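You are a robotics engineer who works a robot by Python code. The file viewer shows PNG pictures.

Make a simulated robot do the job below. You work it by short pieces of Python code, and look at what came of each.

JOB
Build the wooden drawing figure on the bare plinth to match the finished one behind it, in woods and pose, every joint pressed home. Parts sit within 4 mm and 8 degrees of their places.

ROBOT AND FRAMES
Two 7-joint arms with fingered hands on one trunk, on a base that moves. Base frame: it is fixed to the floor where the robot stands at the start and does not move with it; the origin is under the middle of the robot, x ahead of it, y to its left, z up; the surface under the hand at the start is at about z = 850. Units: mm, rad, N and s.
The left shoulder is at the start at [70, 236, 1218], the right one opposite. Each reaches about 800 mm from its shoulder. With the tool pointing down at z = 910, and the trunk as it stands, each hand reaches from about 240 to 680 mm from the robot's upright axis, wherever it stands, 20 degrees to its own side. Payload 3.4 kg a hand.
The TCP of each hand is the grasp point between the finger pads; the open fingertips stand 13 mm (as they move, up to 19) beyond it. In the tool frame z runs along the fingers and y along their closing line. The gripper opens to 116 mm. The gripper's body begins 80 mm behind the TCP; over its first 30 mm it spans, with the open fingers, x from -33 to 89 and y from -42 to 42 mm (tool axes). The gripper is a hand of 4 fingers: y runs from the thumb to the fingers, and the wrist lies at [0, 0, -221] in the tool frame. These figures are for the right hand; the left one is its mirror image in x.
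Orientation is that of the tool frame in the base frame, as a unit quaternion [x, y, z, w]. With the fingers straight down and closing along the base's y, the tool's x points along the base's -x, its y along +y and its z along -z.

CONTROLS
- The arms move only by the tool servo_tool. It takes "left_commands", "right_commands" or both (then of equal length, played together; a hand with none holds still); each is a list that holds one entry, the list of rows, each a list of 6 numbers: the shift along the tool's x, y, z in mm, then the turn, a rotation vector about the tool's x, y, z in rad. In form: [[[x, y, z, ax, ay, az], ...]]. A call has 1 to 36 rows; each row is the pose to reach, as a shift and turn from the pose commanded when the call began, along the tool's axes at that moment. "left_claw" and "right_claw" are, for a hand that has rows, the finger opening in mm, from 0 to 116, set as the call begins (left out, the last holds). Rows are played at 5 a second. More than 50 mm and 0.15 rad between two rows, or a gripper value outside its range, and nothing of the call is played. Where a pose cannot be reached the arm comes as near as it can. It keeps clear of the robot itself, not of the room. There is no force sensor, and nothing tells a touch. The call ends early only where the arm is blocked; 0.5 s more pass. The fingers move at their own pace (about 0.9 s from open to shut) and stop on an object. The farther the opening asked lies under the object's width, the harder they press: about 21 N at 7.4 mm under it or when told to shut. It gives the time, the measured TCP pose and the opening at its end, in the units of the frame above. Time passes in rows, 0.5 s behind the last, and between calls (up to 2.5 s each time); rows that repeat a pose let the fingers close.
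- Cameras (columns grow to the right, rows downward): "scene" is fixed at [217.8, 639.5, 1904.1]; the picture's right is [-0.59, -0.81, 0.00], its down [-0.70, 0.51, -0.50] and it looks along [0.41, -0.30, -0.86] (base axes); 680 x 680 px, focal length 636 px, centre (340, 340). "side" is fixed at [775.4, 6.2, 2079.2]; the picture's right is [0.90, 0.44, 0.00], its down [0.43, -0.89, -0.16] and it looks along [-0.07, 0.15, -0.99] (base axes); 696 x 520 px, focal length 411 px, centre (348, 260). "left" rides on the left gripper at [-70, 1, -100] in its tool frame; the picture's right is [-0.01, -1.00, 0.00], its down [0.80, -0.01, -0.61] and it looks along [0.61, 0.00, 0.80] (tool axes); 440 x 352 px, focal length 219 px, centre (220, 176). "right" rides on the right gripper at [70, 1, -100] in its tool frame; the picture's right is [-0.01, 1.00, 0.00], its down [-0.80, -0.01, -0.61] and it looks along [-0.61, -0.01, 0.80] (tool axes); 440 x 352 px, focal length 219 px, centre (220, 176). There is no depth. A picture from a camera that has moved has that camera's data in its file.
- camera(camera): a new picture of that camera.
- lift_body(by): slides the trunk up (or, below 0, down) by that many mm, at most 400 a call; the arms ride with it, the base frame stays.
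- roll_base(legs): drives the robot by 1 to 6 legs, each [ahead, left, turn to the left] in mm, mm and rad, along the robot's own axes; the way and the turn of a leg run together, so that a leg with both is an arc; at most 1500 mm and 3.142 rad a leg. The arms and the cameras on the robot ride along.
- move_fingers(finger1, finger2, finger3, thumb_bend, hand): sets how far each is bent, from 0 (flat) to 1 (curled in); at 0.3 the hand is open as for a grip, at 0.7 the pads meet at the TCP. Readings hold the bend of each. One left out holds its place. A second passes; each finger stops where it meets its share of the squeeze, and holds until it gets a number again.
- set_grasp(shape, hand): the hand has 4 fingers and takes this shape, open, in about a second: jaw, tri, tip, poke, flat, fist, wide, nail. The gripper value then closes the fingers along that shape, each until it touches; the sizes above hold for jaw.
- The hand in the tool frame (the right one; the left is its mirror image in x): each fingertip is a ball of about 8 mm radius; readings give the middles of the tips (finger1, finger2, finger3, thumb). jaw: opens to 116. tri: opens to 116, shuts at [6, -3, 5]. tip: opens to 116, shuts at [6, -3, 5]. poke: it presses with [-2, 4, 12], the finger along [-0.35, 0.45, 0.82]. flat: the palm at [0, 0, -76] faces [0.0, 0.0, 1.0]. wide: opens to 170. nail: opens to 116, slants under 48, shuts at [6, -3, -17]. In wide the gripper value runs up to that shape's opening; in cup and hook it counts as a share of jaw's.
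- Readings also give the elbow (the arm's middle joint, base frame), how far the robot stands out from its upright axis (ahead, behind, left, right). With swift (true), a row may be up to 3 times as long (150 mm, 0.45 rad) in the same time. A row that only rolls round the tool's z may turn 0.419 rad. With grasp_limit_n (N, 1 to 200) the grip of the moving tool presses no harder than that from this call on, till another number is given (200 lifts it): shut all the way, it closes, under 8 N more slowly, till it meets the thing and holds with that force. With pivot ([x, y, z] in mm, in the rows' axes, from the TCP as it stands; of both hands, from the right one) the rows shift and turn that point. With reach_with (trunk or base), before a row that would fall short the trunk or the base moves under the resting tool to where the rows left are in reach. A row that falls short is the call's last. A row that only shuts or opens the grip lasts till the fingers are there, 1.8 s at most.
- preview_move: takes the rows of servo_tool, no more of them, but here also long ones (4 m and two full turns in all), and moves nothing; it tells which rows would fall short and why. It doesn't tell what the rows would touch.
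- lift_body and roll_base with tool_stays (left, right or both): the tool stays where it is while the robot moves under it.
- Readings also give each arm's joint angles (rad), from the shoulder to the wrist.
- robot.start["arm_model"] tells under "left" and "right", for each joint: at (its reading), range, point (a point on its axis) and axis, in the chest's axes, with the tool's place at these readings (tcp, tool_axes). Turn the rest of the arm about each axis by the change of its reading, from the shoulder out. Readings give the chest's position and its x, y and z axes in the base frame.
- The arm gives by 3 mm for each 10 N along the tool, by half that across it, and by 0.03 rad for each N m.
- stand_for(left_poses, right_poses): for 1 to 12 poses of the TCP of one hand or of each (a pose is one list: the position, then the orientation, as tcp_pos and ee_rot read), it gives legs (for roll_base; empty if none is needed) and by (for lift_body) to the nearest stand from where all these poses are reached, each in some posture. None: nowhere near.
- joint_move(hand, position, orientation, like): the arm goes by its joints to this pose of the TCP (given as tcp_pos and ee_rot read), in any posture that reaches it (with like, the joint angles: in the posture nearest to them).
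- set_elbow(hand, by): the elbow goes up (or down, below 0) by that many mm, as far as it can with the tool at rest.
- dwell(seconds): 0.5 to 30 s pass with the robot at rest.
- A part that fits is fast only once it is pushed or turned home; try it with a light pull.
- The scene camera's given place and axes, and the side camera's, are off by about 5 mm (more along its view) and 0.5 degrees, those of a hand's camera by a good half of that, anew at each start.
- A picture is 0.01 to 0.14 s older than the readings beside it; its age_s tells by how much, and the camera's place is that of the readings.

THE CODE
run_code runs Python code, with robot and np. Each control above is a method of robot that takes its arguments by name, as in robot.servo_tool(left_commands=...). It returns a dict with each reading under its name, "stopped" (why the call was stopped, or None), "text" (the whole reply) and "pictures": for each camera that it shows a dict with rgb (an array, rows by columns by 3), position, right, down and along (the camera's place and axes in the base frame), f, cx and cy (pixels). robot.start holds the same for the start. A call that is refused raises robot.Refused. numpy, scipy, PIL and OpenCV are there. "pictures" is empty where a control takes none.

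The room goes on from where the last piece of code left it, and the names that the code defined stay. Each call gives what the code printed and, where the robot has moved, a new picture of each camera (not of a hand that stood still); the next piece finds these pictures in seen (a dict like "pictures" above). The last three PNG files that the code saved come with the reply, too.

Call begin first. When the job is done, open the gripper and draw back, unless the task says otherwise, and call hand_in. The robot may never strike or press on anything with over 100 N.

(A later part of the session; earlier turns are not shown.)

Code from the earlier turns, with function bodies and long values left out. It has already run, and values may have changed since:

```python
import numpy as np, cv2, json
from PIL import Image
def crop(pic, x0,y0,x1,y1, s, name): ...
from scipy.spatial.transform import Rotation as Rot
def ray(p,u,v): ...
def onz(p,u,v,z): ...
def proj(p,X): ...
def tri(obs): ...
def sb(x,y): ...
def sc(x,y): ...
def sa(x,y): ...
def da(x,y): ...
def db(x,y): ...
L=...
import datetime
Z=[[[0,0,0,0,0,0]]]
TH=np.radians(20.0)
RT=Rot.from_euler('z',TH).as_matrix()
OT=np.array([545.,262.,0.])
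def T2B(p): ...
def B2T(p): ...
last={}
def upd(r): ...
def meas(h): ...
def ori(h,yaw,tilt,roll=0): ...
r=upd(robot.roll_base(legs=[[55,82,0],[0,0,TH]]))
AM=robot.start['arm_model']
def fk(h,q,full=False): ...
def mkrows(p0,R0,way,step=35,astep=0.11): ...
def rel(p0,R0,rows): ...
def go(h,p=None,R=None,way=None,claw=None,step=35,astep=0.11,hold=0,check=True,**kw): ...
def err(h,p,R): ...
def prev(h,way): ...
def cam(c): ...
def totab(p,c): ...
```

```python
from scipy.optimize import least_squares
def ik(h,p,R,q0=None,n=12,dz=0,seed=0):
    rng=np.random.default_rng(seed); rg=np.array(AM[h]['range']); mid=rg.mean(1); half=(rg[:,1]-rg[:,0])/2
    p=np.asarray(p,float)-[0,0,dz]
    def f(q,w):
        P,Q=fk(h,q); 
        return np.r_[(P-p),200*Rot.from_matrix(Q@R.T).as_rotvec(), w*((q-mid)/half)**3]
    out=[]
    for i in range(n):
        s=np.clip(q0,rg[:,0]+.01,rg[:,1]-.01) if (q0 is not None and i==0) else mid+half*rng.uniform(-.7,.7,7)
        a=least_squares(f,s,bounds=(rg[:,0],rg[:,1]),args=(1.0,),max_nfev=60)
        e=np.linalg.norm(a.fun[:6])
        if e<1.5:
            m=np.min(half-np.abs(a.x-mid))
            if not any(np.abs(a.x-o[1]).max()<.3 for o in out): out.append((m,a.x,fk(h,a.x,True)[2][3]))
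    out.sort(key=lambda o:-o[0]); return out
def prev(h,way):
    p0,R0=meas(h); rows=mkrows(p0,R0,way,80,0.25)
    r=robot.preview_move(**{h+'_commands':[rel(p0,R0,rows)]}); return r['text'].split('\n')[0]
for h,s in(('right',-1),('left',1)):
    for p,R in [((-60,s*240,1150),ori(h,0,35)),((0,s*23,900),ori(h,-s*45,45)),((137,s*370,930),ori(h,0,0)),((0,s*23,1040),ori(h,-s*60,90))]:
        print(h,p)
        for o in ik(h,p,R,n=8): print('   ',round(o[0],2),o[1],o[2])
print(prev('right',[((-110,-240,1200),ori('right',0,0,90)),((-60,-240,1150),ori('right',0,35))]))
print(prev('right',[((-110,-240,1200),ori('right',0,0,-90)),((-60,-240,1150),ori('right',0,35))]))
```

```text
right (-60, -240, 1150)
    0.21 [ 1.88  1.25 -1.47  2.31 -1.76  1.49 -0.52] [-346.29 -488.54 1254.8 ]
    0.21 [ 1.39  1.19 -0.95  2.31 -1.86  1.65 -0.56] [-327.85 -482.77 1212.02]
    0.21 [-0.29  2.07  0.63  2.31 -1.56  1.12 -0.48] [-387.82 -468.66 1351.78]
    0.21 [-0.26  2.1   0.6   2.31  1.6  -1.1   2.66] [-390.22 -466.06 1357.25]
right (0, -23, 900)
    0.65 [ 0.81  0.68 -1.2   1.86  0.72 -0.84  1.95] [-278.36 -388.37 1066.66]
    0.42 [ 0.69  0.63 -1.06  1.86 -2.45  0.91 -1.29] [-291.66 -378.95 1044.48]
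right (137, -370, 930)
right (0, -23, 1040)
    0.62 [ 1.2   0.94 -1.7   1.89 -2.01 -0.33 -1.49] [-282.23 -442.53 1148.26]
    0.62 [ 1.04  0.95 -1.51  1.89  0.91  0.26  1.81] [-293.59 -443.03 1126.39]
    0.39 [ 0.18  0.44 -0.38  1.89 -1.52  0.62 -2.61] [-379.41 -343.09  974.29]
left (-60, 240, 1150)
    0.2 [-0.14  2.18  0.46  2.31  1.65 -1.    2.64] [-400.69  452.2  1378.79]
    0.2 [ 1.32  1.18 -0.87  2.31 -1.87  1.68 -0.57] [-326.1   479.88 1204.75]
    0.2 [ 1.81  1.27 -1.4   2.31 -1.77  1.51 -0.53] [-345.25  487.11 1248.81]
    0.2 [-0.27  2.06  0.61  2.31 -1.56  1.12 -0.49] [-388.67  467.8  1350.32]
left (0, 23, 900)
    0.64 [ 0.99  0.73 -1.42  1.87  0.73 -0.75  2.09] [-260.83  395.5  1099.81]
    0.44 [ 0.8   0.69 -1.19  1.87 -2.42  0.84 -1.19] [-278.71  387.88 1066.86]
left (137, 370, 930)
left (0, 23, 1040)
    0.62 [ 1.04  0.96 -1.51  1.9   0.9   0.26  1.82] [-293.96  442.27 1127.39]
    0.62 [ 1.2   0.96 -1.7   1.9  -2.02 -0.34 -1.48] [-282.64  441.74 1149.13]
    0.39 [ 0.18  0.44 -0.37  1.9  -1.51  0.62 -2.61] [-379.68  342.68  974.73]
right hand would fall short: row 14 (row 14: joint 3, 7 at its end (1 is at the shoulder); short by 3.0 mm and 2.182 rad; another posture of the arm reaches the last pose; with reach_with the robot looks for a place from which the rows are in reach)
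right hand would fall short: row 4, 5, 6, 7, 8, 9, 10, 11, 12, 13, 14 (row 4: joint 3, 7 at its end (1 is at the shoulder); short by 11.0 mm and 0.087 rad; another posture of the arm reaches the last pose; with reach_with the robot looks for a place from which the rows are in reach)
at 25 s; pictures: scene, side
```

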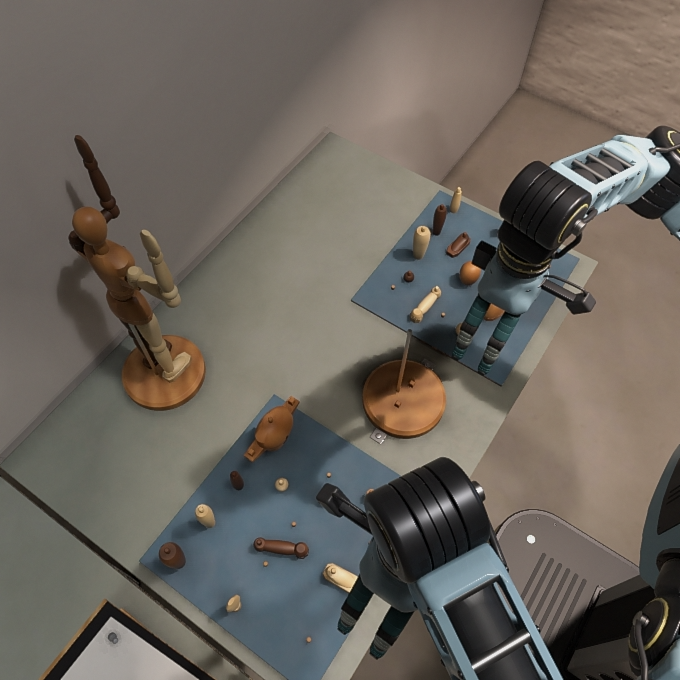

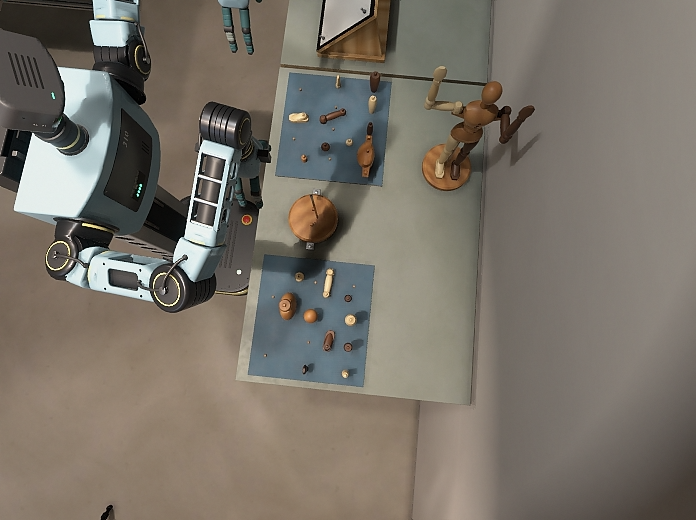

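```python
def jm(h,p,R,like=None):
    q=Rot.from_matrix(RT@R).as_quat()
    a=dict(hand=h,position=[float(x) for x in T2B(p)],orientation=[float(x) for x in q])
    if like is not None: a['like']=[float(x) for x in like]
    return upd(robot.joint_move(**a))
go('right',(-110,-290,1207))
jm('right',(-20,-300,1190),ori('right',0,35),like=[1.39,1.19,-0.95,2.2,-1.86,1.65,-0.56])
print(last['right_joint angles'],meas('right'))
go('left',(-20,300,1190),ori('left',0,35))
print(last['left_joint angles'],meas('left'))
print(last['chest position'])
```

```text
[1.593, 1.255, -1.075, 2.066, -1.758, 1.592, -0.81] (array([ -20.6 , -301.33, 1189.7 ]), array([[ 0.82,  0.  ,  0.57],
       [ 0.  , -1.  , -0.  ],
       [ 0.57,  0.  , -0.82]]))
[-0.103, 2.131, 0.403, 2.07, -1.354, 1.049, -0.826] (array([ -20.54,  299.38, 1189.6 ]), array([[-0.82,  0.  ,  0.57],
       [ 0.  ,  1.  , -0.  ],
       [-0.57,  0.  , -0.82]]))
[56.6, 82.5, 1217.8]
at 33 s; pictures: scene, right, left, side
```

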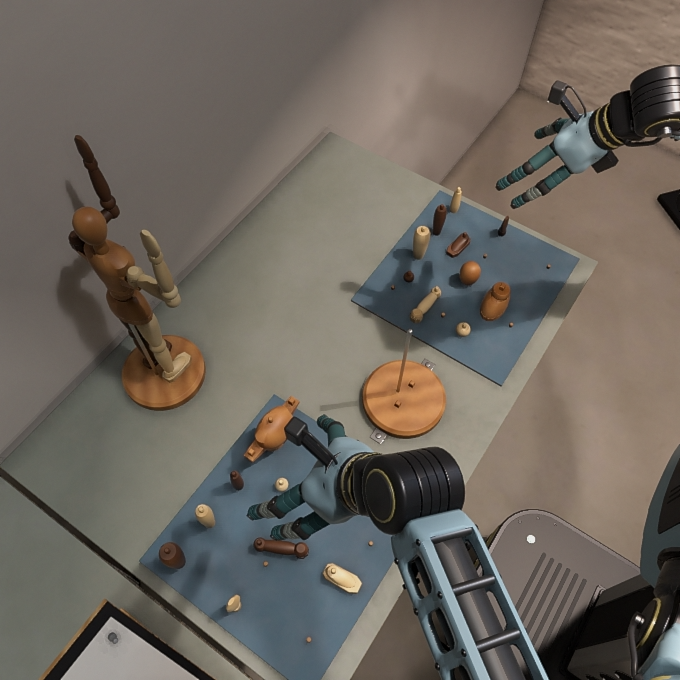

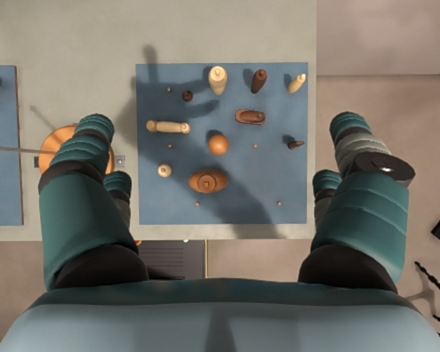

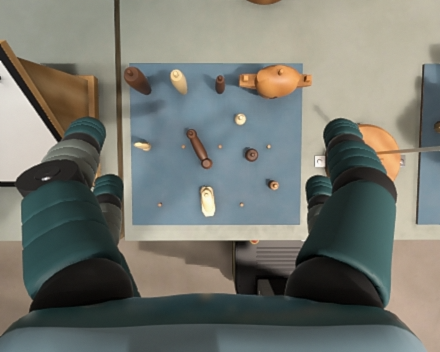

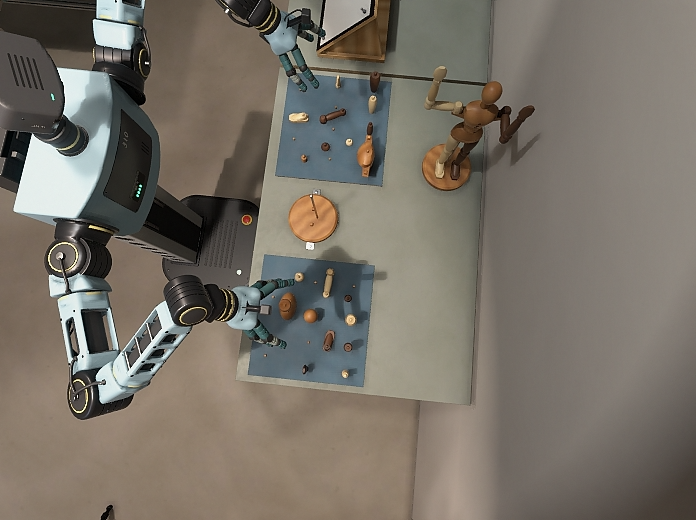

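```python
V=[]
def shot(h):
    p=cam(h); V.append(p); return p
def go2(wl,wr,step=35,astep=0.11,**kw):
    pl,Rl=meas('left');pr,Rr=meas('right')
    a=mkrows(pl,Rl,wl,step,astep);b=mkrows(pr,Rr,wr,step,astep);n=max(len(a),len(b))
    a+=[a[-1]]*(n-len(a));b+=[b[-1]]*(n-len(b))
    while a:
        ca,a=a[:36],a[36:];cb,b=b[:36],b[36:]
        r=upd(robot.servo_tool(left_commands=[rel(pl,Rl,ca)],right_commands=[rel(pr,Rr,cb)],**kw))
        if r.get('stopped'):break
        pl,Rl=ca[-1];pr,Rr=cb[-1]
    for h,w in(('left',wl),('right',wr)):
        e=err(h,*w[-1])
        if np.linalg.norm(e[0])>4 or np.linalg.norm(e[1])>2: print('OFF',h,e)
shot('left');shot('right')
def mirror(x,y,z,yaw,tilt,roll=0): return [((x,y,z),ori('left',yaw,tilt,roll))],[((x,-y,z),ori('right',-yaw,tilt,-roll))]
for a in [(-10,300,1060,0,35),(20,300,1040,0,15),(-20,300,1040,0,60),(0,330,1040,-40,45),(0,240,1040,25,45),(60,240,1030,0,40),(60,370,1030,0,40),(-60,360,1020,0,40),(-60,230,1020,0,40)]:
    go2(*mirror(*a)); shot('left');shot('right')
def sheet(ids,name,cols=3,s=1.0):
    ims=[cv2.resize(V[i]['rgb'] if isinstance(i,(int,np.integer)) else i['rgb'],None,fx=s,fy=s,interpolation=cv2.INTER_CUBIC) for i in ids]
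    while len(ims)%cols: ims.append(ims[0]*0)
    Image.fromarray(np.vstack([np.hstack(ims[i:i+cols]) for i in range(0,len(ims),cols)])).save(name)
sheet(range(2,20,2),'a.png');sheet(range(3,20,2),'b.png')
print(last['left_joint angles'],last['right_joint angles'],last['chest position'])
```

```text
OFF left (array([3.52, 2.35, 0.4 ]), array([-0.07,  0.02,  0.15]))
[-0.651, 2.093, 0.468, 2.459, -2.293, 0.96, 0.016] [1.068, 1.281, -1.199, 2.452, -2.396, 1.33, -0.356] [56.9, 83.3, 1223.5]
at 51 s; pictures: scene, right, left, side, a.png, b.png
```

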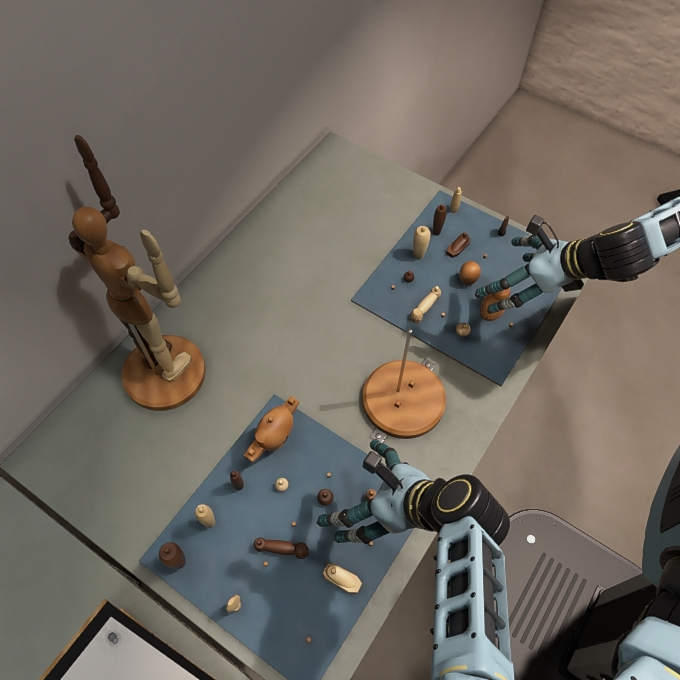

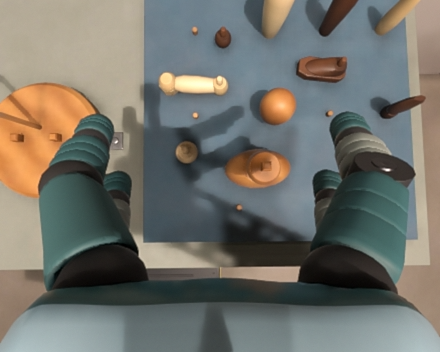

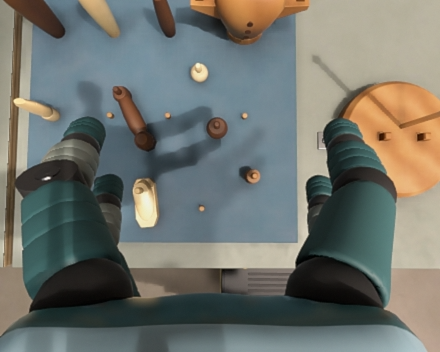

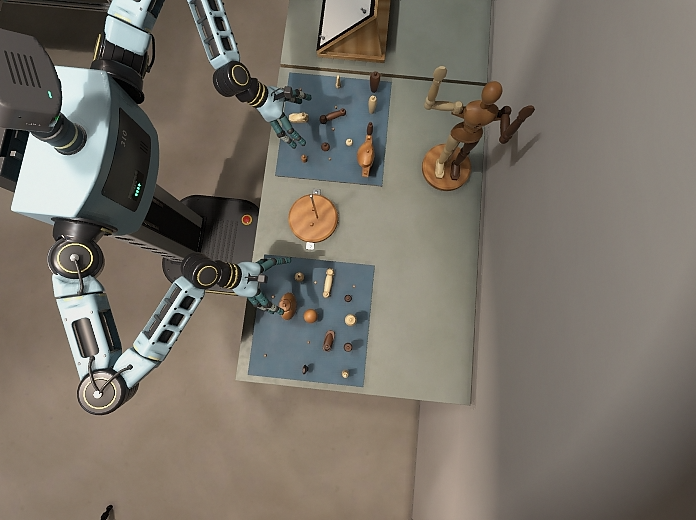

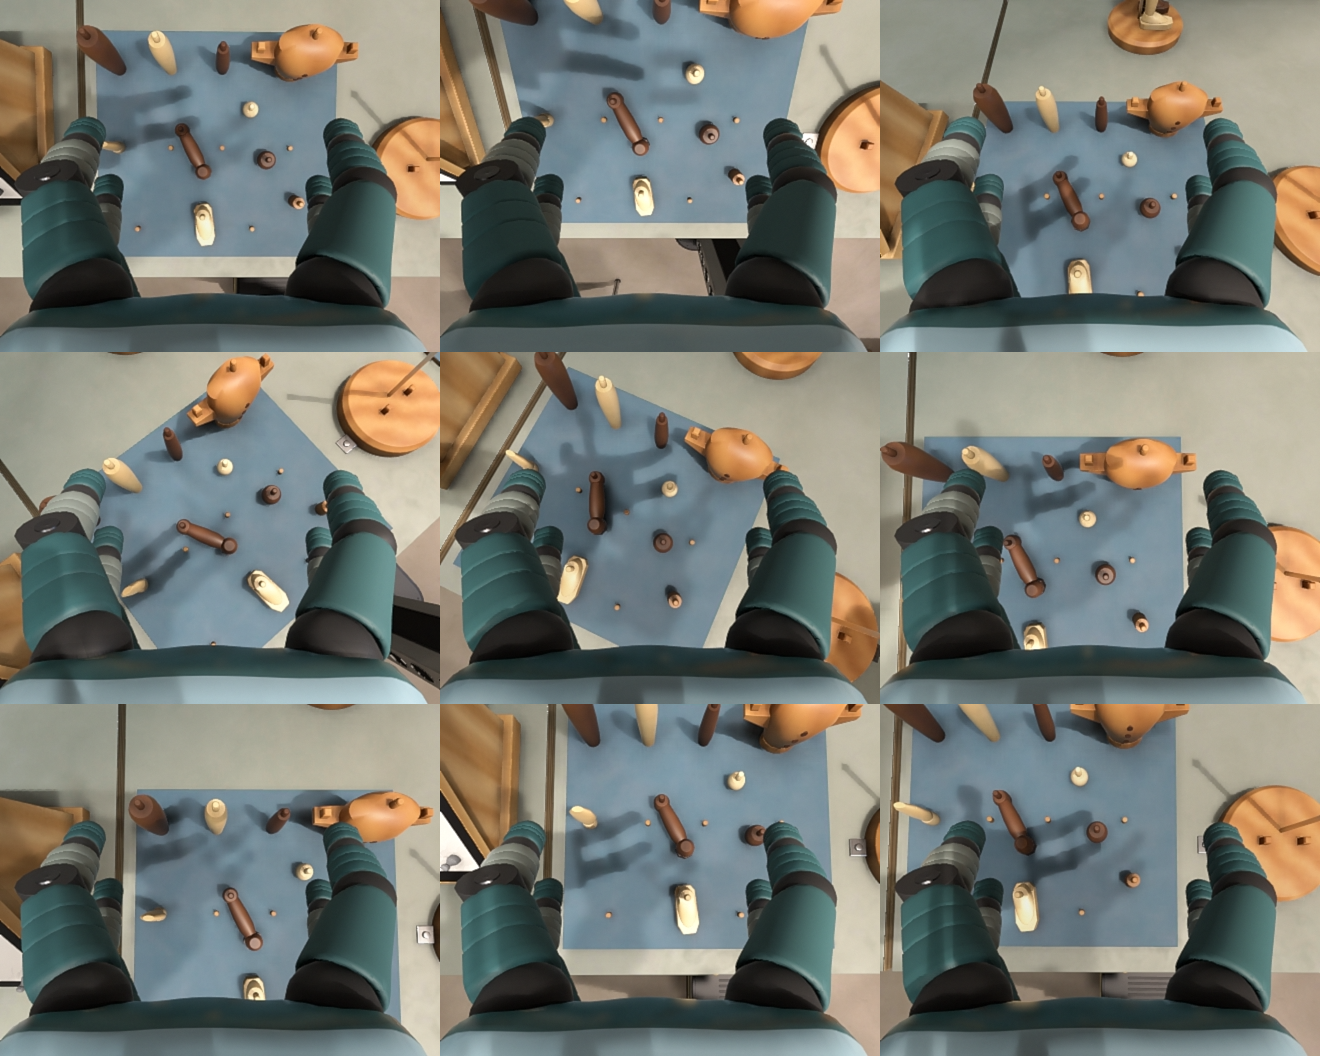

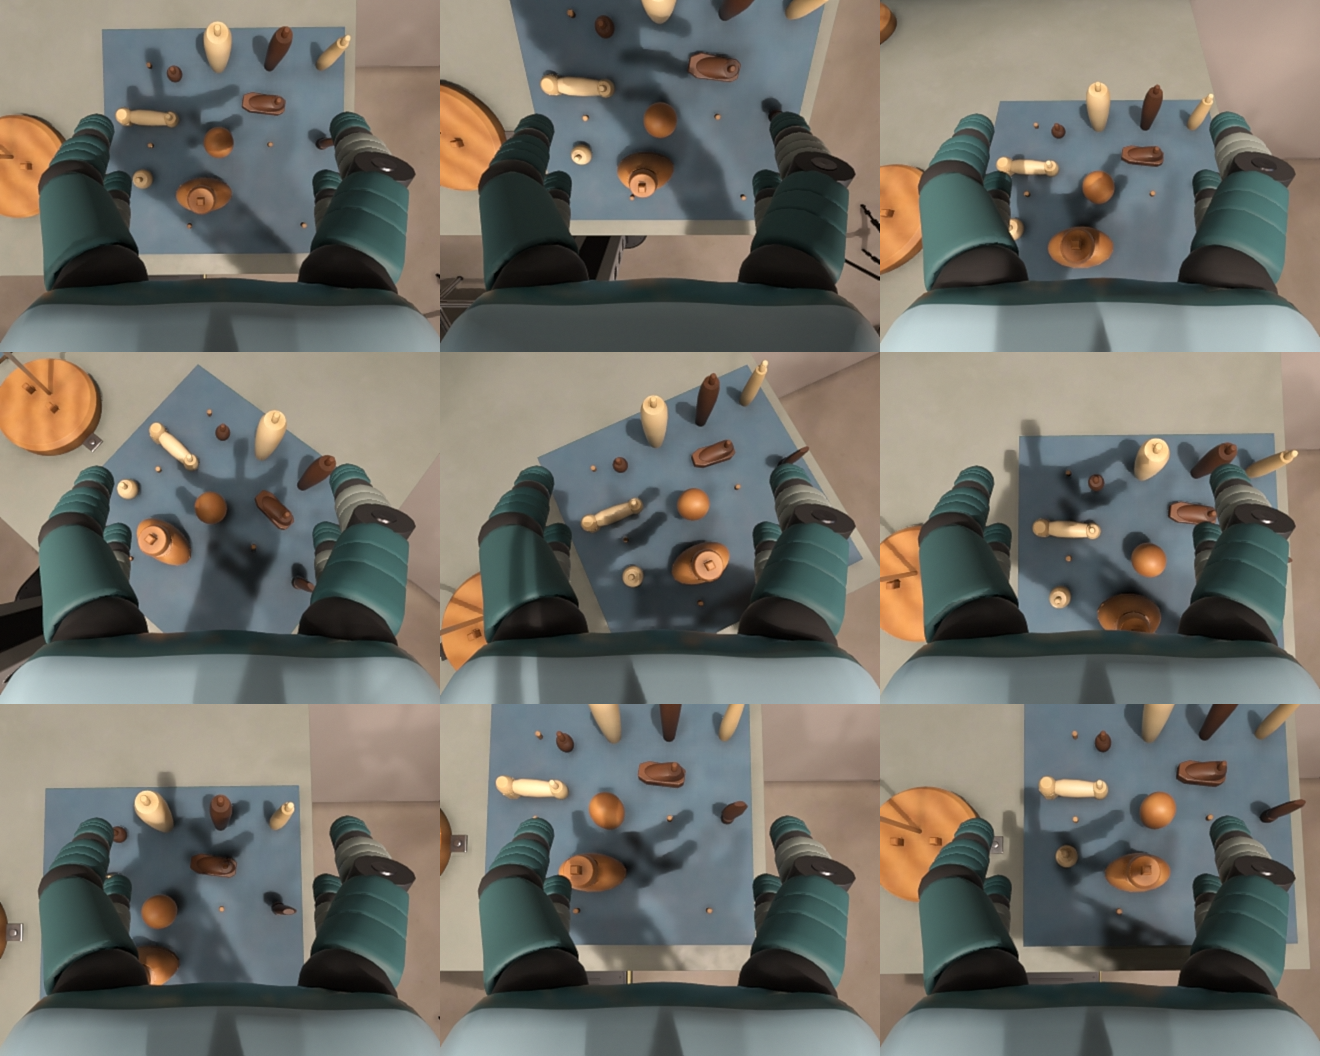

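```python
from scipy.ndimage import map_coordinates
CAL={'left':np.zeros(6),'right':np.zeros(6),'scene':np.zeros(6),'side':np.zeros(6)}
def corr(p,c=None,extra=None):
    "picture with corrected camera pose; c: shift (cam axes) and rotvec(deg)"
    c=CAL[p['name']] if c is None else c
    if extra is not None: c=c+extra
    M=np.stack([p['right'],p['down'],p['along']],1); U,_,Vt=np.linalg.svd(M); M=U@Vt
    q=dict(p); q['position']=p['position']+M@c[:3]; M=M@Rot.from_rotvec(np.radians(c[3:6])).as_matrix()
    q['right'],q['down'],q['along']=M.T; return q
def samp(im,uv,order=1):
    uv=np.asarray(uv); return np.stack([map_coordinates(im[...,k].astype(float),[uv[...,1]-0.5,uv[...,0]-0.5],order=order,mode='nearest') for k in range(3)],-1)
def matcorners(m,s):
    x0,x1,y0,y1,th,z=m
    P=np.array([[x0,s*y0,z],[x1,s*y0,z],[x1,s*y1,z],[x0,s*y1,z]])
    return P@Rot.from_euler('z',np.radians(th)).as_matrix().T
MAT={1:np.array([-138,192,124.5,475,0,853.]),-1:np.array([-138,192,124.5,475,0,853.])}
def edgeobs(p,W=7):
    q=corr(p); im=p['rgb']; H,Wd=im.shape[:2]; out=[]
    for s in(1,-1):
        C=matcorners(MAT[s],s); cen=C.mean(0)
        for e in range(4):
            a,b=C[e],C[(e+1)%4]
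            for t in np.linspace(.03,.97,30):
                X=a+(b-a)*t
                if (X-q['position'])@q['along']<50: continue
                u=proj(q,X); d=proj(q,X+(b-a)*.002)-u; d/=np.linalg.norm(d); n=np.array([-d[1],d[0]])
                if n@(proj(q,X+(cen-X)*.01)-u)>0: n=-n
                if not(8<u[0]<Wd-8 and 8<u[1]<H-8): continue
                k=np.arange(-W,W+.01,.25); pr=samp(im,u+k[:,None,None]*n+np.array([-1,0,1])[None,:,None]*d).mean(1)
                ch=(pr[:,2]-pr[:,0])/(pr[:,2]+pr[:,0]+1); gr=(pr[:,1]-pr[:,2])/(pr[:,1]+pr[:,2]+1)
                g=np.gradient(pr[:,0]); i=np.argmax(g[10:-10])+10
                lo,hi=pr[i-10],pr[i+10]
                if not(ch[i-10]>.12 and gr[i-10]<-.04 and -.14<ch[i+10]<.02 and hi[0]>1.3*lo[0] and abs(hi[0]-hi[1])<10): continue
                seg=pr[i-10:i+11,0]; f=np.clip((seg-lo[0])/(hi[0]-lo[0]),-.3,1.3)
                pos=k[i+10]+.125-f.sum()*.25
                out.append((s,e,*(u+pos*n)))
    return np.array(out)
def edgeres(q,E,M):
    res=np.zeros(len(E))
    for s in(1,-1):
        C=matcorners(M[s],s)
        for e in range(4):
            m=(E[:,0]==s)&(E[:,1]==e)
            if not m.any(): continue
            n=np.cross(C[e]-q['position'],C[(e+1)%4]-q['position']); nc=np.array([n@q['right'],n@q['down'],n@q['along']]); nc/=np.linalg.norm(nc[:2])
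            res[m]=(E[m,2]-q['cx'])*nc[0]+(E[m,3]-q['cy'])*nc[1]+q['f']*nc[2]
    return res
for it in range(3):
    EO=[edgeobs(p,7 if it==0 else 5) for p in V]
    def f(x):
        M={1:x[12:18],-1:x[18:24]}
        return np.concatenate([edgeres(corr(p,x[:6] if p['name']=='left' else x[6:12]),E,M) for p,E in zip(V,EO)]+[x[:12]*.05])
    a=least_squares(f,np.r_[CAL['left'],CAL['right'],MAT[1],MAT[-1]],loss='soft_l1',f_scale=.3)
    CAL['left'],CAL['right'],MAT[1],MAT[-1]=a.x[:6],a.x[6:12],a.x[12:18],a.x[18:]
    print([len(e) for e in EO],np.median(np.abs(a.fun)));print(a.x.reshape(4,6))
print([round(float(np.std(edgeres(corr(p),E,MAT))),2) for p,E in zip(V,EO)])
```

```text
Traceback (most recent call last):
  File "code10", line 54, in <module>
    a=least_squares(f,np.r_[CAL['left'],CAL['right'],MAT[1],MAT[-1]],loss='soft_l1',f_scale=.3)
  File "code10", line 53, in f
    return np.concatenate([edgeres(corr(p,x[:6] if p['name']=='left' else x[6:12]),E,M) for p,E in zip(V,EO)]+[x[:12]*.05])
                           ~~~~~~~^^^^^^^^^^^^^^^^^^^^^^^^^^^^^^^^^^^^^^^^^^^^^^^^^^^^^
  File "code10", line 44, in edgeres
    m=(E[:,0]==s)&(E[:,1]==e)
       ~^^^^^
IndexError: too many indices for array: array is 1-dimensional, but 2 were indexed
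at 51 s; pictures: none, as the robot has not moved
```

```python
print([len(e) for e in EO])
print(V[2]['rgb'][200,85:105:2],V[3]['rgb'][60,95:112:2])
q=corr(V[3]);print(proj(q,matcorners(MAT[-1],-1)))
```

```text
[30, 1, 12, 1, 6, 0, 7, 0, 7, 0, 14, 0, 8, 2, 2, 0, 17, 1, 6, 3]
[[27 41 39]
 [28 42 39]
 [32 45 42]
 [33 46 43]
 [35 47 45]
 [40 50 47]
 [51 55 52]
 [46 44 42]
 [44 41 40]
 [42 40 38]] [[169 161 141]
 [169 160 141]
 [169 160 141]
 [165 159 144]
 [115 122 124]
 [105 119 129]
 [105 119 129]
 [105 119 130]
 [104 118 129]]
[[106.15 250.83]
 [ 99.61  28.69]
 [339.8   26.65]
 [335.99 249.69]]
at 51 s; pictures: none, as the robot has not moved
```

```python
def edgeobs(p,W=7):
    q=corr(p); im=p['rgb']; H,Wd=im.shape[:2]; out=[]
    for s in(1,-1):
        C=matcorners(MAT[s],s); cen=C.mean(0)
        for e in range(4):
            a,b=C[e],C[(e+1)%4]
            for t in np.linspace(.03,.97,30):
                X=a+(b-a)*t
                if (X-q['position'])@q['along']<50: continue
                u=proj(q,X); d=proj(q,X+(b-a)*.002)-u; d/=np.linalg.norm(d); n=np.array([-d[1],d[0]])
                if n@(proj(q,X+(cen-X)*.01)-u)>0: n=-n
                if not(8<u[0]<Wd-8 and 8<u[1]<H-8): continue
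                k=np.arange(-W,W+.01,.25); pr=samp(im,u+k[:,None,None]*n+np.array([-1,0,1])[None,:,None]*d).mean(1)
                ch=(pr[:,2]-pr[:,0])/(pr[:,2]+pr[:,0]+1); gr=(pr[:,1]-pr[:,2])/(pr[:,1]+pr[:,2]+1)
                lum=pr@[.3,.59,.11]
                g=np.gradient(lum); i=np.argmax(g[10:-10])+10
                lo,hi=pr[i-10],pr[i+10]
                if not(ch[i-10]>.06 and gr[i-10]<-.02 and -.14<ch[i+10]<.02 and gr[i+10]>0 and hi[0]>1.25*lo[0] and abs(hi[0]/hi[1]-1)<.1): continue
                seg=lum[i-10:i+11]; f=np.clip((seg-seg[0])/(seg[-1]-seg[0]),-.3,1.3)
                pos=k[i+10]+.125-f.sum()*.25
                out.append((s,e,*(u+pos*n)))
    return np.array(out).reshape(-1,4)
for it in range(3):
    EO=[edgeobs(p,8 if it==0 else 5) for p in V]
    def f(x):
        M={1:x[12:18],-1:x[18:24]}
        return np.concatenate([edgeres(corr(p,x[:6] if p['name']=='left' else x[6:12]),E,M) for p,E in zip(V,EO)]+[x[:12]*.05])
    a=least_squares(f,np.r_[CAL['left'],CAL['right'],MAT[1],MAT[-1]],loss='soft_l1',f_scale=.3)
    CAL['left'],CAL['right'],MAT[1],MAT[-1]=a.x[:6],a.x[6:12],a.x[12:18],a.x[18:]
    print([len(e) for e in EO],np.median(np.abs(a.fun)));print(a.x.reshape(4,6))
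print([round(float(np.std(edgeres(corr(p),E,MAT))),2) for p,E in zip(V,EO)])
```

```text
[112, 116, 56, 67, 36, 46, 13, 26, 42, 39, 57, 57, 41, 54, 43, 61, 53, 60, 47, 54] 0.23997776269523996
[[   3.9     0.02   -4.71   -0.09    0.13    0.19]
 [  -1.71    1.77   -3.43   -0.07    0.03   -0.14]
 [-145.23  190.86  123.01  479.1     0.13  856.46]
 [-145.86  190.77  125.33  481.58    0.12  855.61]]
[116, 118, 56, 63, 46, 47, 15, 26, 42, 38, 56, 60, 45, 52, 61, 62, 61, 60, 64, 60] 0.24962449357519034
[[   4.08   -0.22   -4.31   -0.12    0.12    0.13]
 [  -2.      1.95   -3.18   -0.03    0.05   -0.11]
 [-144.41  190.96  123.28  479.26    0.22  856.81]
 [-145.8   190.82  125.26  481.55    0.13  855.49]]
[116, 118, 56, 63, 46, 46, 16, 26, 42, 38, 56, 60, 45, 51, 62, 63, 61, 60, 64, 61] 0.24876746808903505
[[   4.14   -0.16   -4.31   -0.12    0.12    0.12]
 [  -2.01    1.96   -3.18   -0.03    0.05   -0.11]
 [-144.39  191.03  123.23  479.29    0.23  856.78]
 [-145.78  190.85  125.24  481.52    0.13  855.49]]
[0.32, 0.67, 0.15, 0.66, 0.3, 0.42, 1.26, 0.13, 0.32, 0.23, 0.47, 0.31, 0.51, 0.27, 0.45, 0.81, 0.45, 0.23, 0.32, 0.38]
at 51 s; pictures: none, as the robot has not moved
```

```python
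def undist(uv,k,df=0):
    x=(np.asarray(uv,float)-[220,176])/218.8; r2=(x**2).sum(-1,keepdims=True)
    return x*(1+k*r2+df)*218.8+[220,176]
def fitall(usek,pv,sig=(0.4,0.1)):
    n=len(V)
    def f(x):
        M={1:x[12:18],-1:x[18:24]}; R=[]
        for i,(p,E) in enumerate(zip(V,EO)):
            j=0 if p['name']=='left' else 1
            E=E.copy(); E[:,2:]=undist(E[:,2:],x[24+j]*usek,x[26+j]*usek)
            R.append(edgeres(corr(p,x[6*j:6*j+6],x[28+6*i:34+6*i] if pv else None),E,M)/.15)
        R.append(x[:12]*.05);R.append(x[24:28]*.1)
        if pv: R.append(x[28:]/np.tile([sig[0]]*3+[sig[1]]*3,n))
        return np.concatenate(R)
    a=least_squares(f,np.r_[CAL['left'],CAL['right'],MAT[1],MAT[-1],np.zeros(4+(6*n if pv else 0))],loss='soft_l1',f_scale=1.5,max_nfev=25)
    ne=sum(len(e) for e in EO)
    print('k',usek,'pv',pv,'med',np.median(np.abs(a.fun[:ne]))*.15,'cost',a.cost);print(a.x[:24].reshape(4,6),a.x[24:28]*100)
    if pv: print(a.x[28:].reshape(-1,6).std(0))
    return a
a1=fitall(1,0);a2=fitall(0,1);a3=fitall(1,1)
```

```text
k 1 pv 0 med 0.246047172537601 cost 2686.9720999923984
[[   4.16   -0.14   -4.82   -0.12    0.12    0.11]
 [  -1.98    1.69   -1.88   -0.07    0.04   -0.09]
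 [-144.47  191.14  123.14  479.37    0.24  856.67]
 [-145.71  190.9   125.27  481.53    0.12  855.55]] [-0.13  0.11 -0.08  0.39]
k 0 pv 1 med 0.06598672513459292 cost 445.44427455417434
[[   5.11    1.09   -4.99   -0.1     0.23    0.16]
 [  -1.17    2.83   -5.16    0.02   -0.16   -0.08]
 [-146.33  189.97  121.23  477.86    0.18  856.91]
 [-146.14  190.54  124.27  481.22    0.11  856.69]] [-0.  0. -0.  0.]
[0.45 0.25 0.69 0.08 0.06 0.06]
k 1 pv 1 med 0.06649238206274788 cost 440.90630563638166
[[   5.13    1.23   -6.97   -0.07    0.22    0.17]
 [  -1.16    2.84   -1.42   -0.01   -0.16   -0.06]
 [-145.91  189.33  121.84  477.34    0.17  857.95]
 [-146.18  190.62  124.22  481.3     0.09  855.6 ]] [-0.2   0.05 -0.54  0.89]
[0.48 0.25 0.56 0.07 0.07 0.06]
at 51 s; pictures: none, as the robot has not moved
```

```python
CAL['left'],CAL['right'],MAT[1],MAT[-1]=a2.x[:6],a2.x[6:12],a2.x[12:18],a2.x[18:24]
go2([((-60,230,1180),ori('left',0,40)),((-90,130,1210),ori('left',-90,20))],[((-60,-230,1180),ori('right',0,40)),((-90,-20,1190),ori('right',70,90))])
W=[]
for b in [0,0.15,0.3,0.5,0.62]:
    r=upd(robot.move_fingers(finger1=b,finger2=b,finger3=b,thumb_bend=b,hand='left'))
    print(b,r['left_fingertips'],r['left_bend'],r['left_width']); W.append(cam('right'))
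r=upd(robot.move_fingers(finger1=.62,finger2=0,finger3=0,thumb_bend=.62,hand='left'))
print(r['left_fingertips'],r['left_bend'],r['left_width']); W.append(cam('right'))
sheet(W,'a.png')
print(last['left_joint angles'],last['right_joint angles'])
```

```text
OFF left (array([ 18.79,  63.21, -17.8 ]), array([-9.58, -9.17, 53.31]))
OFF right (array([  20.99, -136.86,   -6.2 ]), array([-19.78,  28.48, -41.65]))
0 [[-18.3, 92.7, -12.0], [19.2, 93.3, -12.0], [19.6, -93.7, -11.8], [-18.8, -91.7, -11.8]] [0.0, 0.0, 0.0, 0.0] 169.9
0.15 [[-19.4, 79.6, -2.7], [19.2, 79.9, -2.2], [18.3, -81.8, -3.1], [-18.4, -79.2, -2.9]] [0.15, 0.15, 0.12, 0.25] 144.3
0.3 [[-19.1, 67.3, 3.5], [18.5, 66.7, 3.8], [19.2, -66.5, 5.2], [-19.4, -67.4, 4.0]] [0.29, 0.29, 0.3, 0.3] 118.1
0.5 [[-19.2, 46.4, 7.5], [18.5, 45.6, 6.8], [19.3, -48.0, 7.6], [-19.5, -37.3, 4.7]] [0.44, 0.44, 0.42, 0.5] 67.5
0.62 [[-19.5, 21.1, 5.1], [18.5, 21.6, 4.9], [18.9, -20.3, 5.8], [-19.3, -20.1, 5.2]] [0.61, 0.61, 0.61, 0.62] 25.7
[[-19.2, 20.4, 4.6], [18.9, 65.4, 2.4], [18.8, -66.0, 2.4], [-19.3, -20.1, 5.2]] [0.62, 0.3, 0.3, 0.62] 25.0
[-0.333, 2.035, 0.777, 2.187, -1.201, 1.089, -1.285] [1.204, 1.374, -0.838, 2.512, -1.918, 1.035, -0.696]
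at 61 s; pictures: scene, right, left, side, a.png
```

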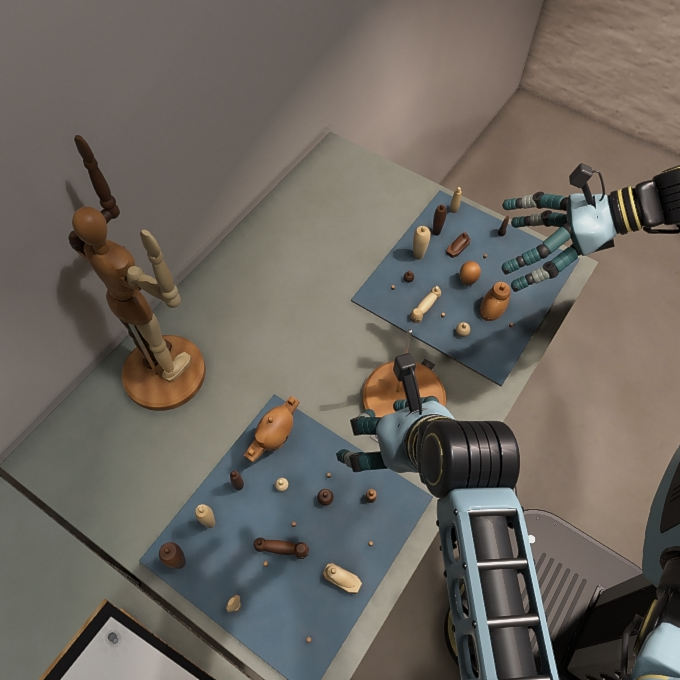

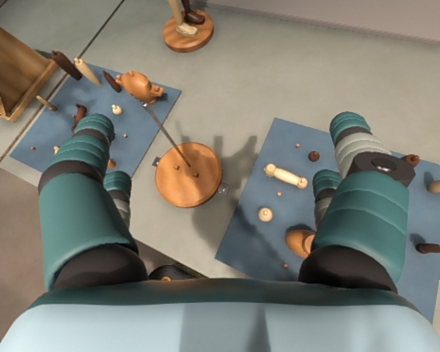

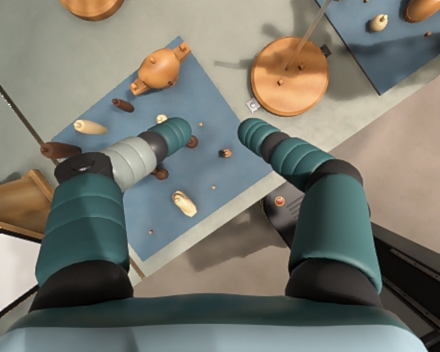

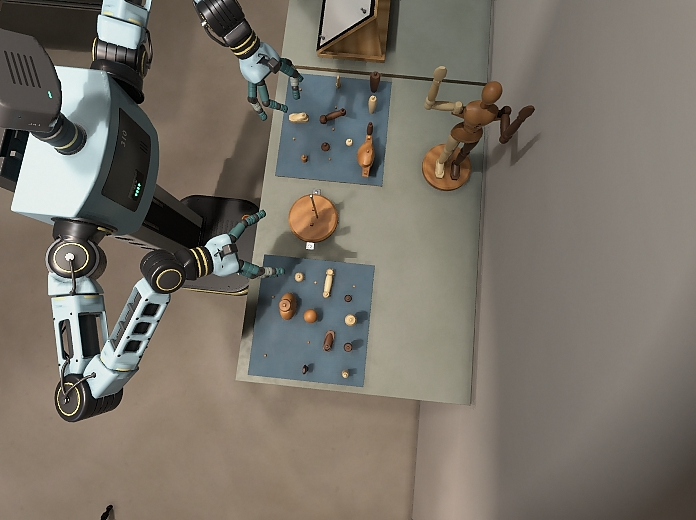

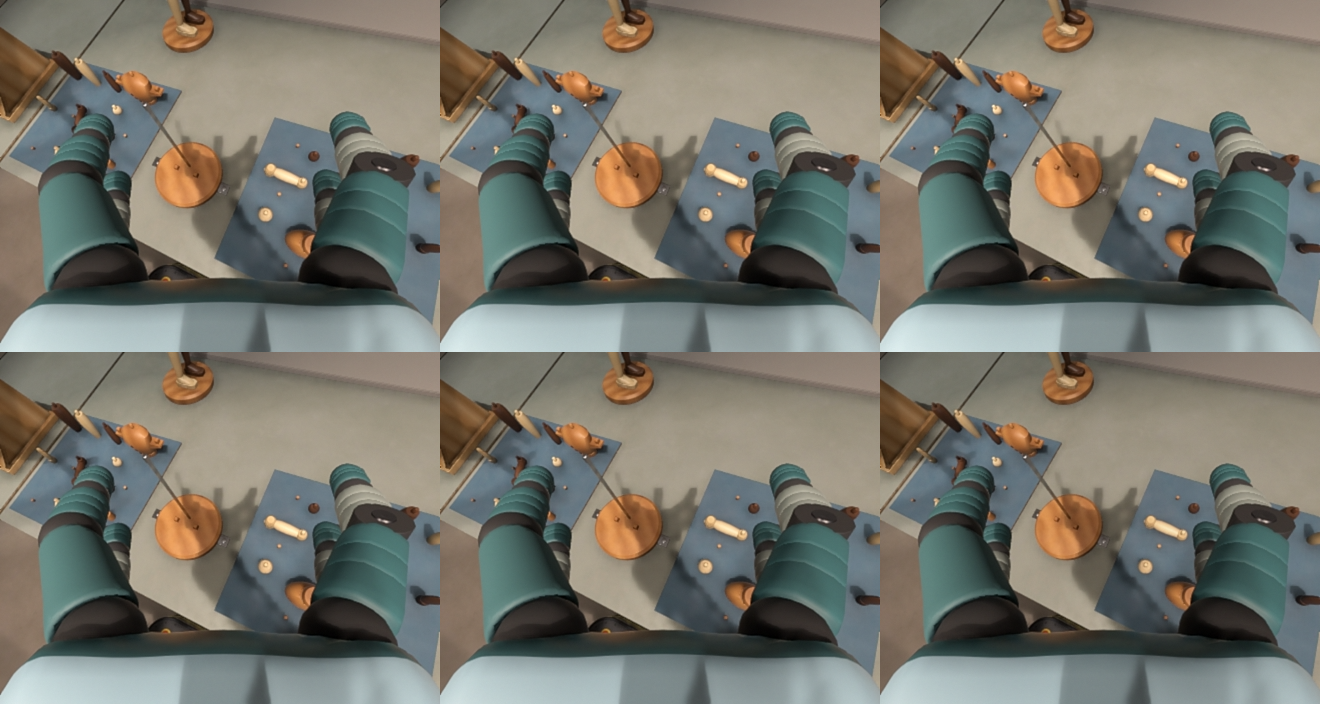

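```python
class Short(Exception): pass
def chk(cmds):
    t=robot.preview_move(**cmds)['text']
    if 'short' in t: raise Short(t.split('fingertips')[0])
def go(h,p=None,R=None,way=None,claw=None,step=35,astep=0.11,hold=0,check=True,pre=True,**kw):
    p0,R0=meas(h)
    if way is None: way=[(p0 if p is None else np.asarray(p,float),R0 if R is None else R)]
    if pre: chk({h+'_commands':[rel(p0,R0,mkrows(p0,R0,way,60,.2)[:36])]})
    rows=mkrows(p0,R0,way,step,astep); rows+= [rows[-1]]*hold
    while rows:
        ch,rows=rows[:36],rows[36:]
        a={h+'_commands':[rel(p0,R0,ch)]}
        if claw is not None: a[h+'_claw']=claw
        r=upd(robot.servo_tool(**a,**kw))
        if r.get('stopped'): raise Short(r['text'][:300])
        p0,R0=ch[-1]
    e=err(h,*way[-1])
    if check and (np.linalg.norm(e[0])>8 or np.linalg.norm(e[1])>3): raise Short('OFF %s %s %s'%(h,e,r['text'][:200]))
    return r
def status():
    print('base',B2T(list(last['robot x, y, heading'][:2])+[0])[:2],round(np.degrees(last['robot x, y, heading'][2]-TH),1),'chest z',last['chest position'][2])
    for h in('left','right'): print(h,meas(h)[0],'q',last[h+'_joint angles'],'elbow',B2T(last[h+'_elbow']).round(),'w',last[h+'_width'])
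r=upd(robot.lift_body(by=100)); status()
go('left',(-10,170,1260),ori('left',-90,25))
go('right',(-10,-20,1260),ori('right',65,90))
W=[]
for b in [0.3,0.62]:
    for i in range(2): r=upd(robot.move_fingers(finger1=b,finger2=b,finger3=b,thumb_bend=b,hand='left'))
    W.append(cam('right'))
for i in range(3): r=upd(robot.move_fingers(finger1=.62,finger2=0,finger3=0,thumb_bend=.62,hand='left'))
print(r['left_fingertips'],r['left_bend'],r['left_width']); W.append(cam('right'))
sheet(W,'a.png',s=1.2);status()
```

```text
base [-522.18    0.32] -0.4 chest z 1323.7
left [ -70.48  191.13 1293.  ] q [-0.34, 2.03, 0.784, 2.187, -1.204, 1.096, -1.285] elbow [-385.  469. 1448.] w 25.0
right [ -67.67 -156.39 1284.  ] q [1.239, 1.375, -0.874, 2.51, -1.92, 1.031, -0.691] elbow [-377. -504. 1313.] w 116.1
[[-19.1, 20.4, 4.9], [19.3, 92.2, -10.3], [18.8, -91.7, -11.2], [-19.1, -19.7, 4.2]] [0.61, 0.01, 0.0, 0.61] 25.3
base [-522.18    0.32] -0.4 chest z 1325.5
left [  -9.82  169.8  1259.4 ] q [-0.867, 2.354, 0.998, 1.52, -0.73, 1.323, -2.601] elbow [-277.  410. 1453.] w 25.3
right [  -8.58  -20.07 1260.6 ] q [0.819, 0.932, -0.922, 2.039, -1.107, 0.276, -2.393] elbow [-305. -443. 1217.] w 116.1
at 79 s; pictures: scene, right, left, side, a.png
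```

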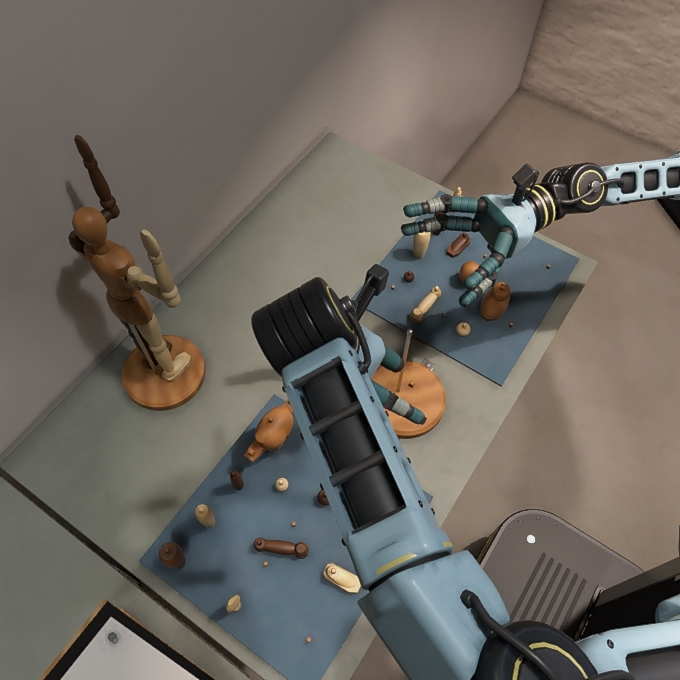

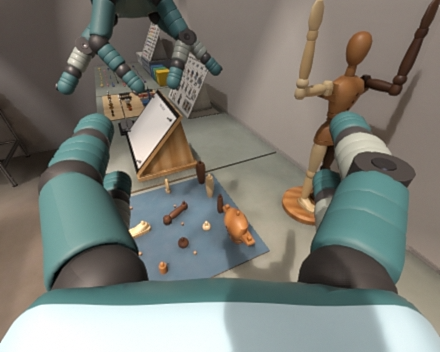

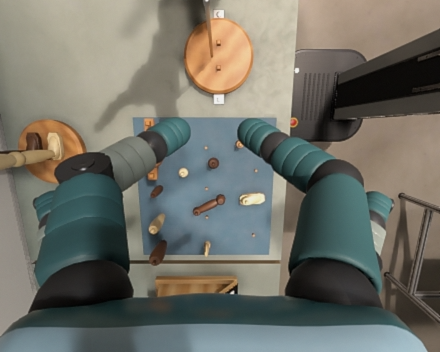

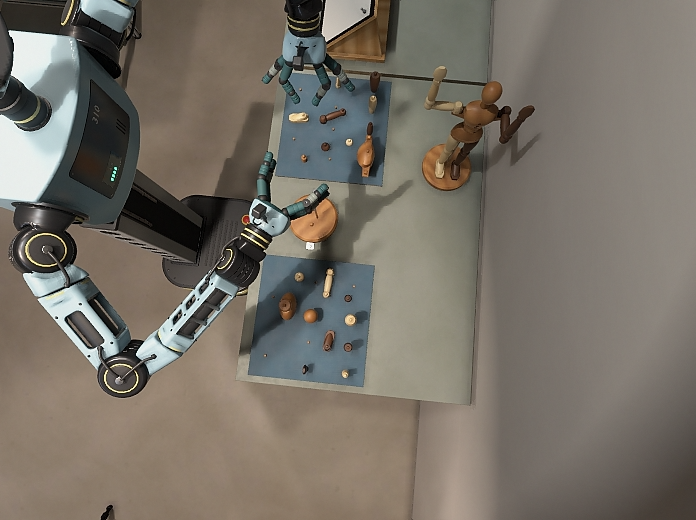

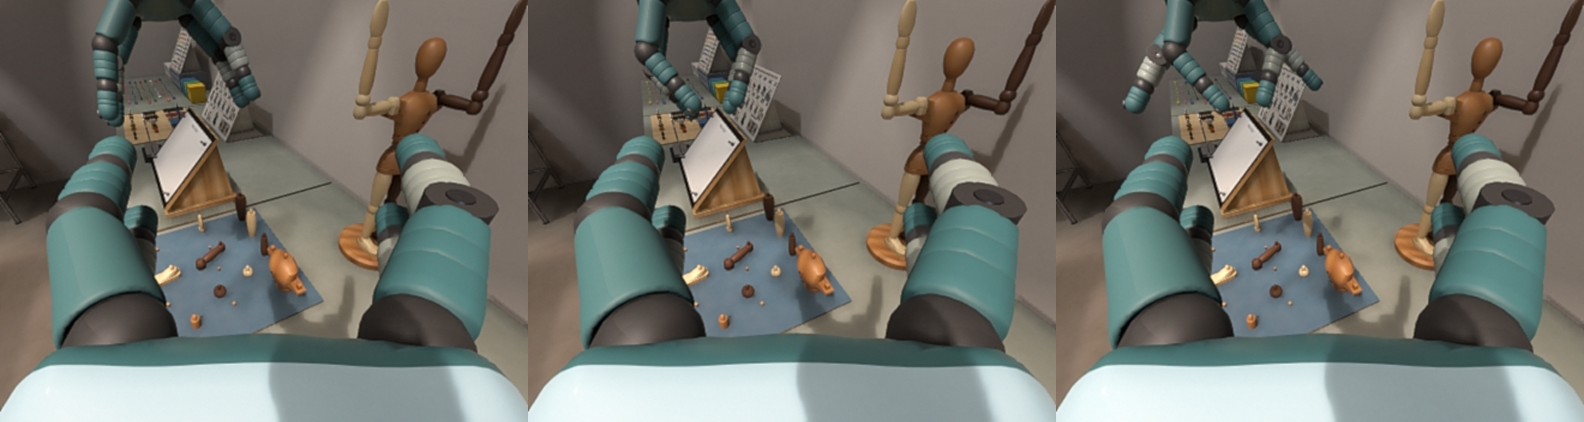

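```python
CAMT={'left':np.array([-70.,1,-100]),'right':np.array([70.,1,-100])}
def lookpose(h,c,yaw,pitch,roll=0):
    "camera at c, optical axis heading yaw, pitch below the horizontal (deg)"
    R=ori(h,yaw,90-pitch+37.3,roll); return np.asarray(c,float)-R@CAMT[h],R
for h in('left','right'): r=upd(robot.set_grasp(shape='wide',hand=h))
go('left',(-20,260,1280),ori('left',-10,70))
go('right',(-20,-150,1280),ori('right',40,90))
r=upd(robot.roll_base(legs=[[130,0,0]]));status()
W=[]
for h,c,yaw,pitch in [('left',(60,215,1390),0,25),('left',(70,330,1380),-25,25),('right',(140,-60,1370),45,20),('right',(300,-90,1370),75,20)]:
    p,R=lookpose(h,c,yaw,pitch); print(h,p,p-221*R[:,2])
    try:
        go(h,p,R); W.append(shot(h))
    except Short as e: print(e)
sheet(W,'a.png',2,1.6);status()
```

```text
base [-393.28    2.46] -0.0 chest z 1325.8
left [ 111.19  260.16 1278.9 ] q [-0.496, 1.449, 0.66, 2.512, -2.417, 0.876, -0.592] elbow [-309.  510. 1298.] w 168.7
right [ 109.17 -149.45 1278.9 ] q [1.501, 1.496, -1.676, 2.381, -0.654, -0.225, -2.613] elbow [-277. -508. 1320.] w 168.8
left [ 172.62  214.   1342.91] [ -43.31  214.   1295.83]
left hand would fall short: row 2, 3 (row 2: joint 1, 4, 5 at its end (1 is at the shoulder); short by 32.0 mm and 0.209 rad; another posture of the arm reaches the last pose; with reach_with the robot looks for a place from which the rows are in reach)
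left 
left [ 171.64  281.5  1332.91] [ -24.05  372.75 1285.83]
right [ 221.52   22.94 1332.9 ] [  72.32 -126.26 1267.18]
right [ 329.13   22.59 1332.9 ] [ 274.52 -181.22 1267.18]
right hand would fall short: row 3 (row 3: the arm is stretched; short by 14.0 mm and 0.07 rad; no clear posture reaches the last pose from here; it does with the base 100.0 mm ahead and 0.0 to the left; it does with the tool turned by [-0.017, 0.157, -0.506] rad about the base axes; with reach_with the robot looks for a place from which the rows are in reach)
right 
base [-393.28    2.46] -0.0 chest z 1324.9
left [ 168.45  281.25 1334.6 ] q [-0.098, 1.164, 0.159, 2.152, -2.787, 0.066, -0.686] elbow [-305.  485. 1221.] w 168.7
right [ 220.47   23.3  1333.7 ] q [1.36, 0.661, -1.489, 1.768, -0.988, -0.447, -2.37] elbow [ -96. -383. 1278.] w 168.8
at 92 s; pictures: scene, right, left, side, a.png
```

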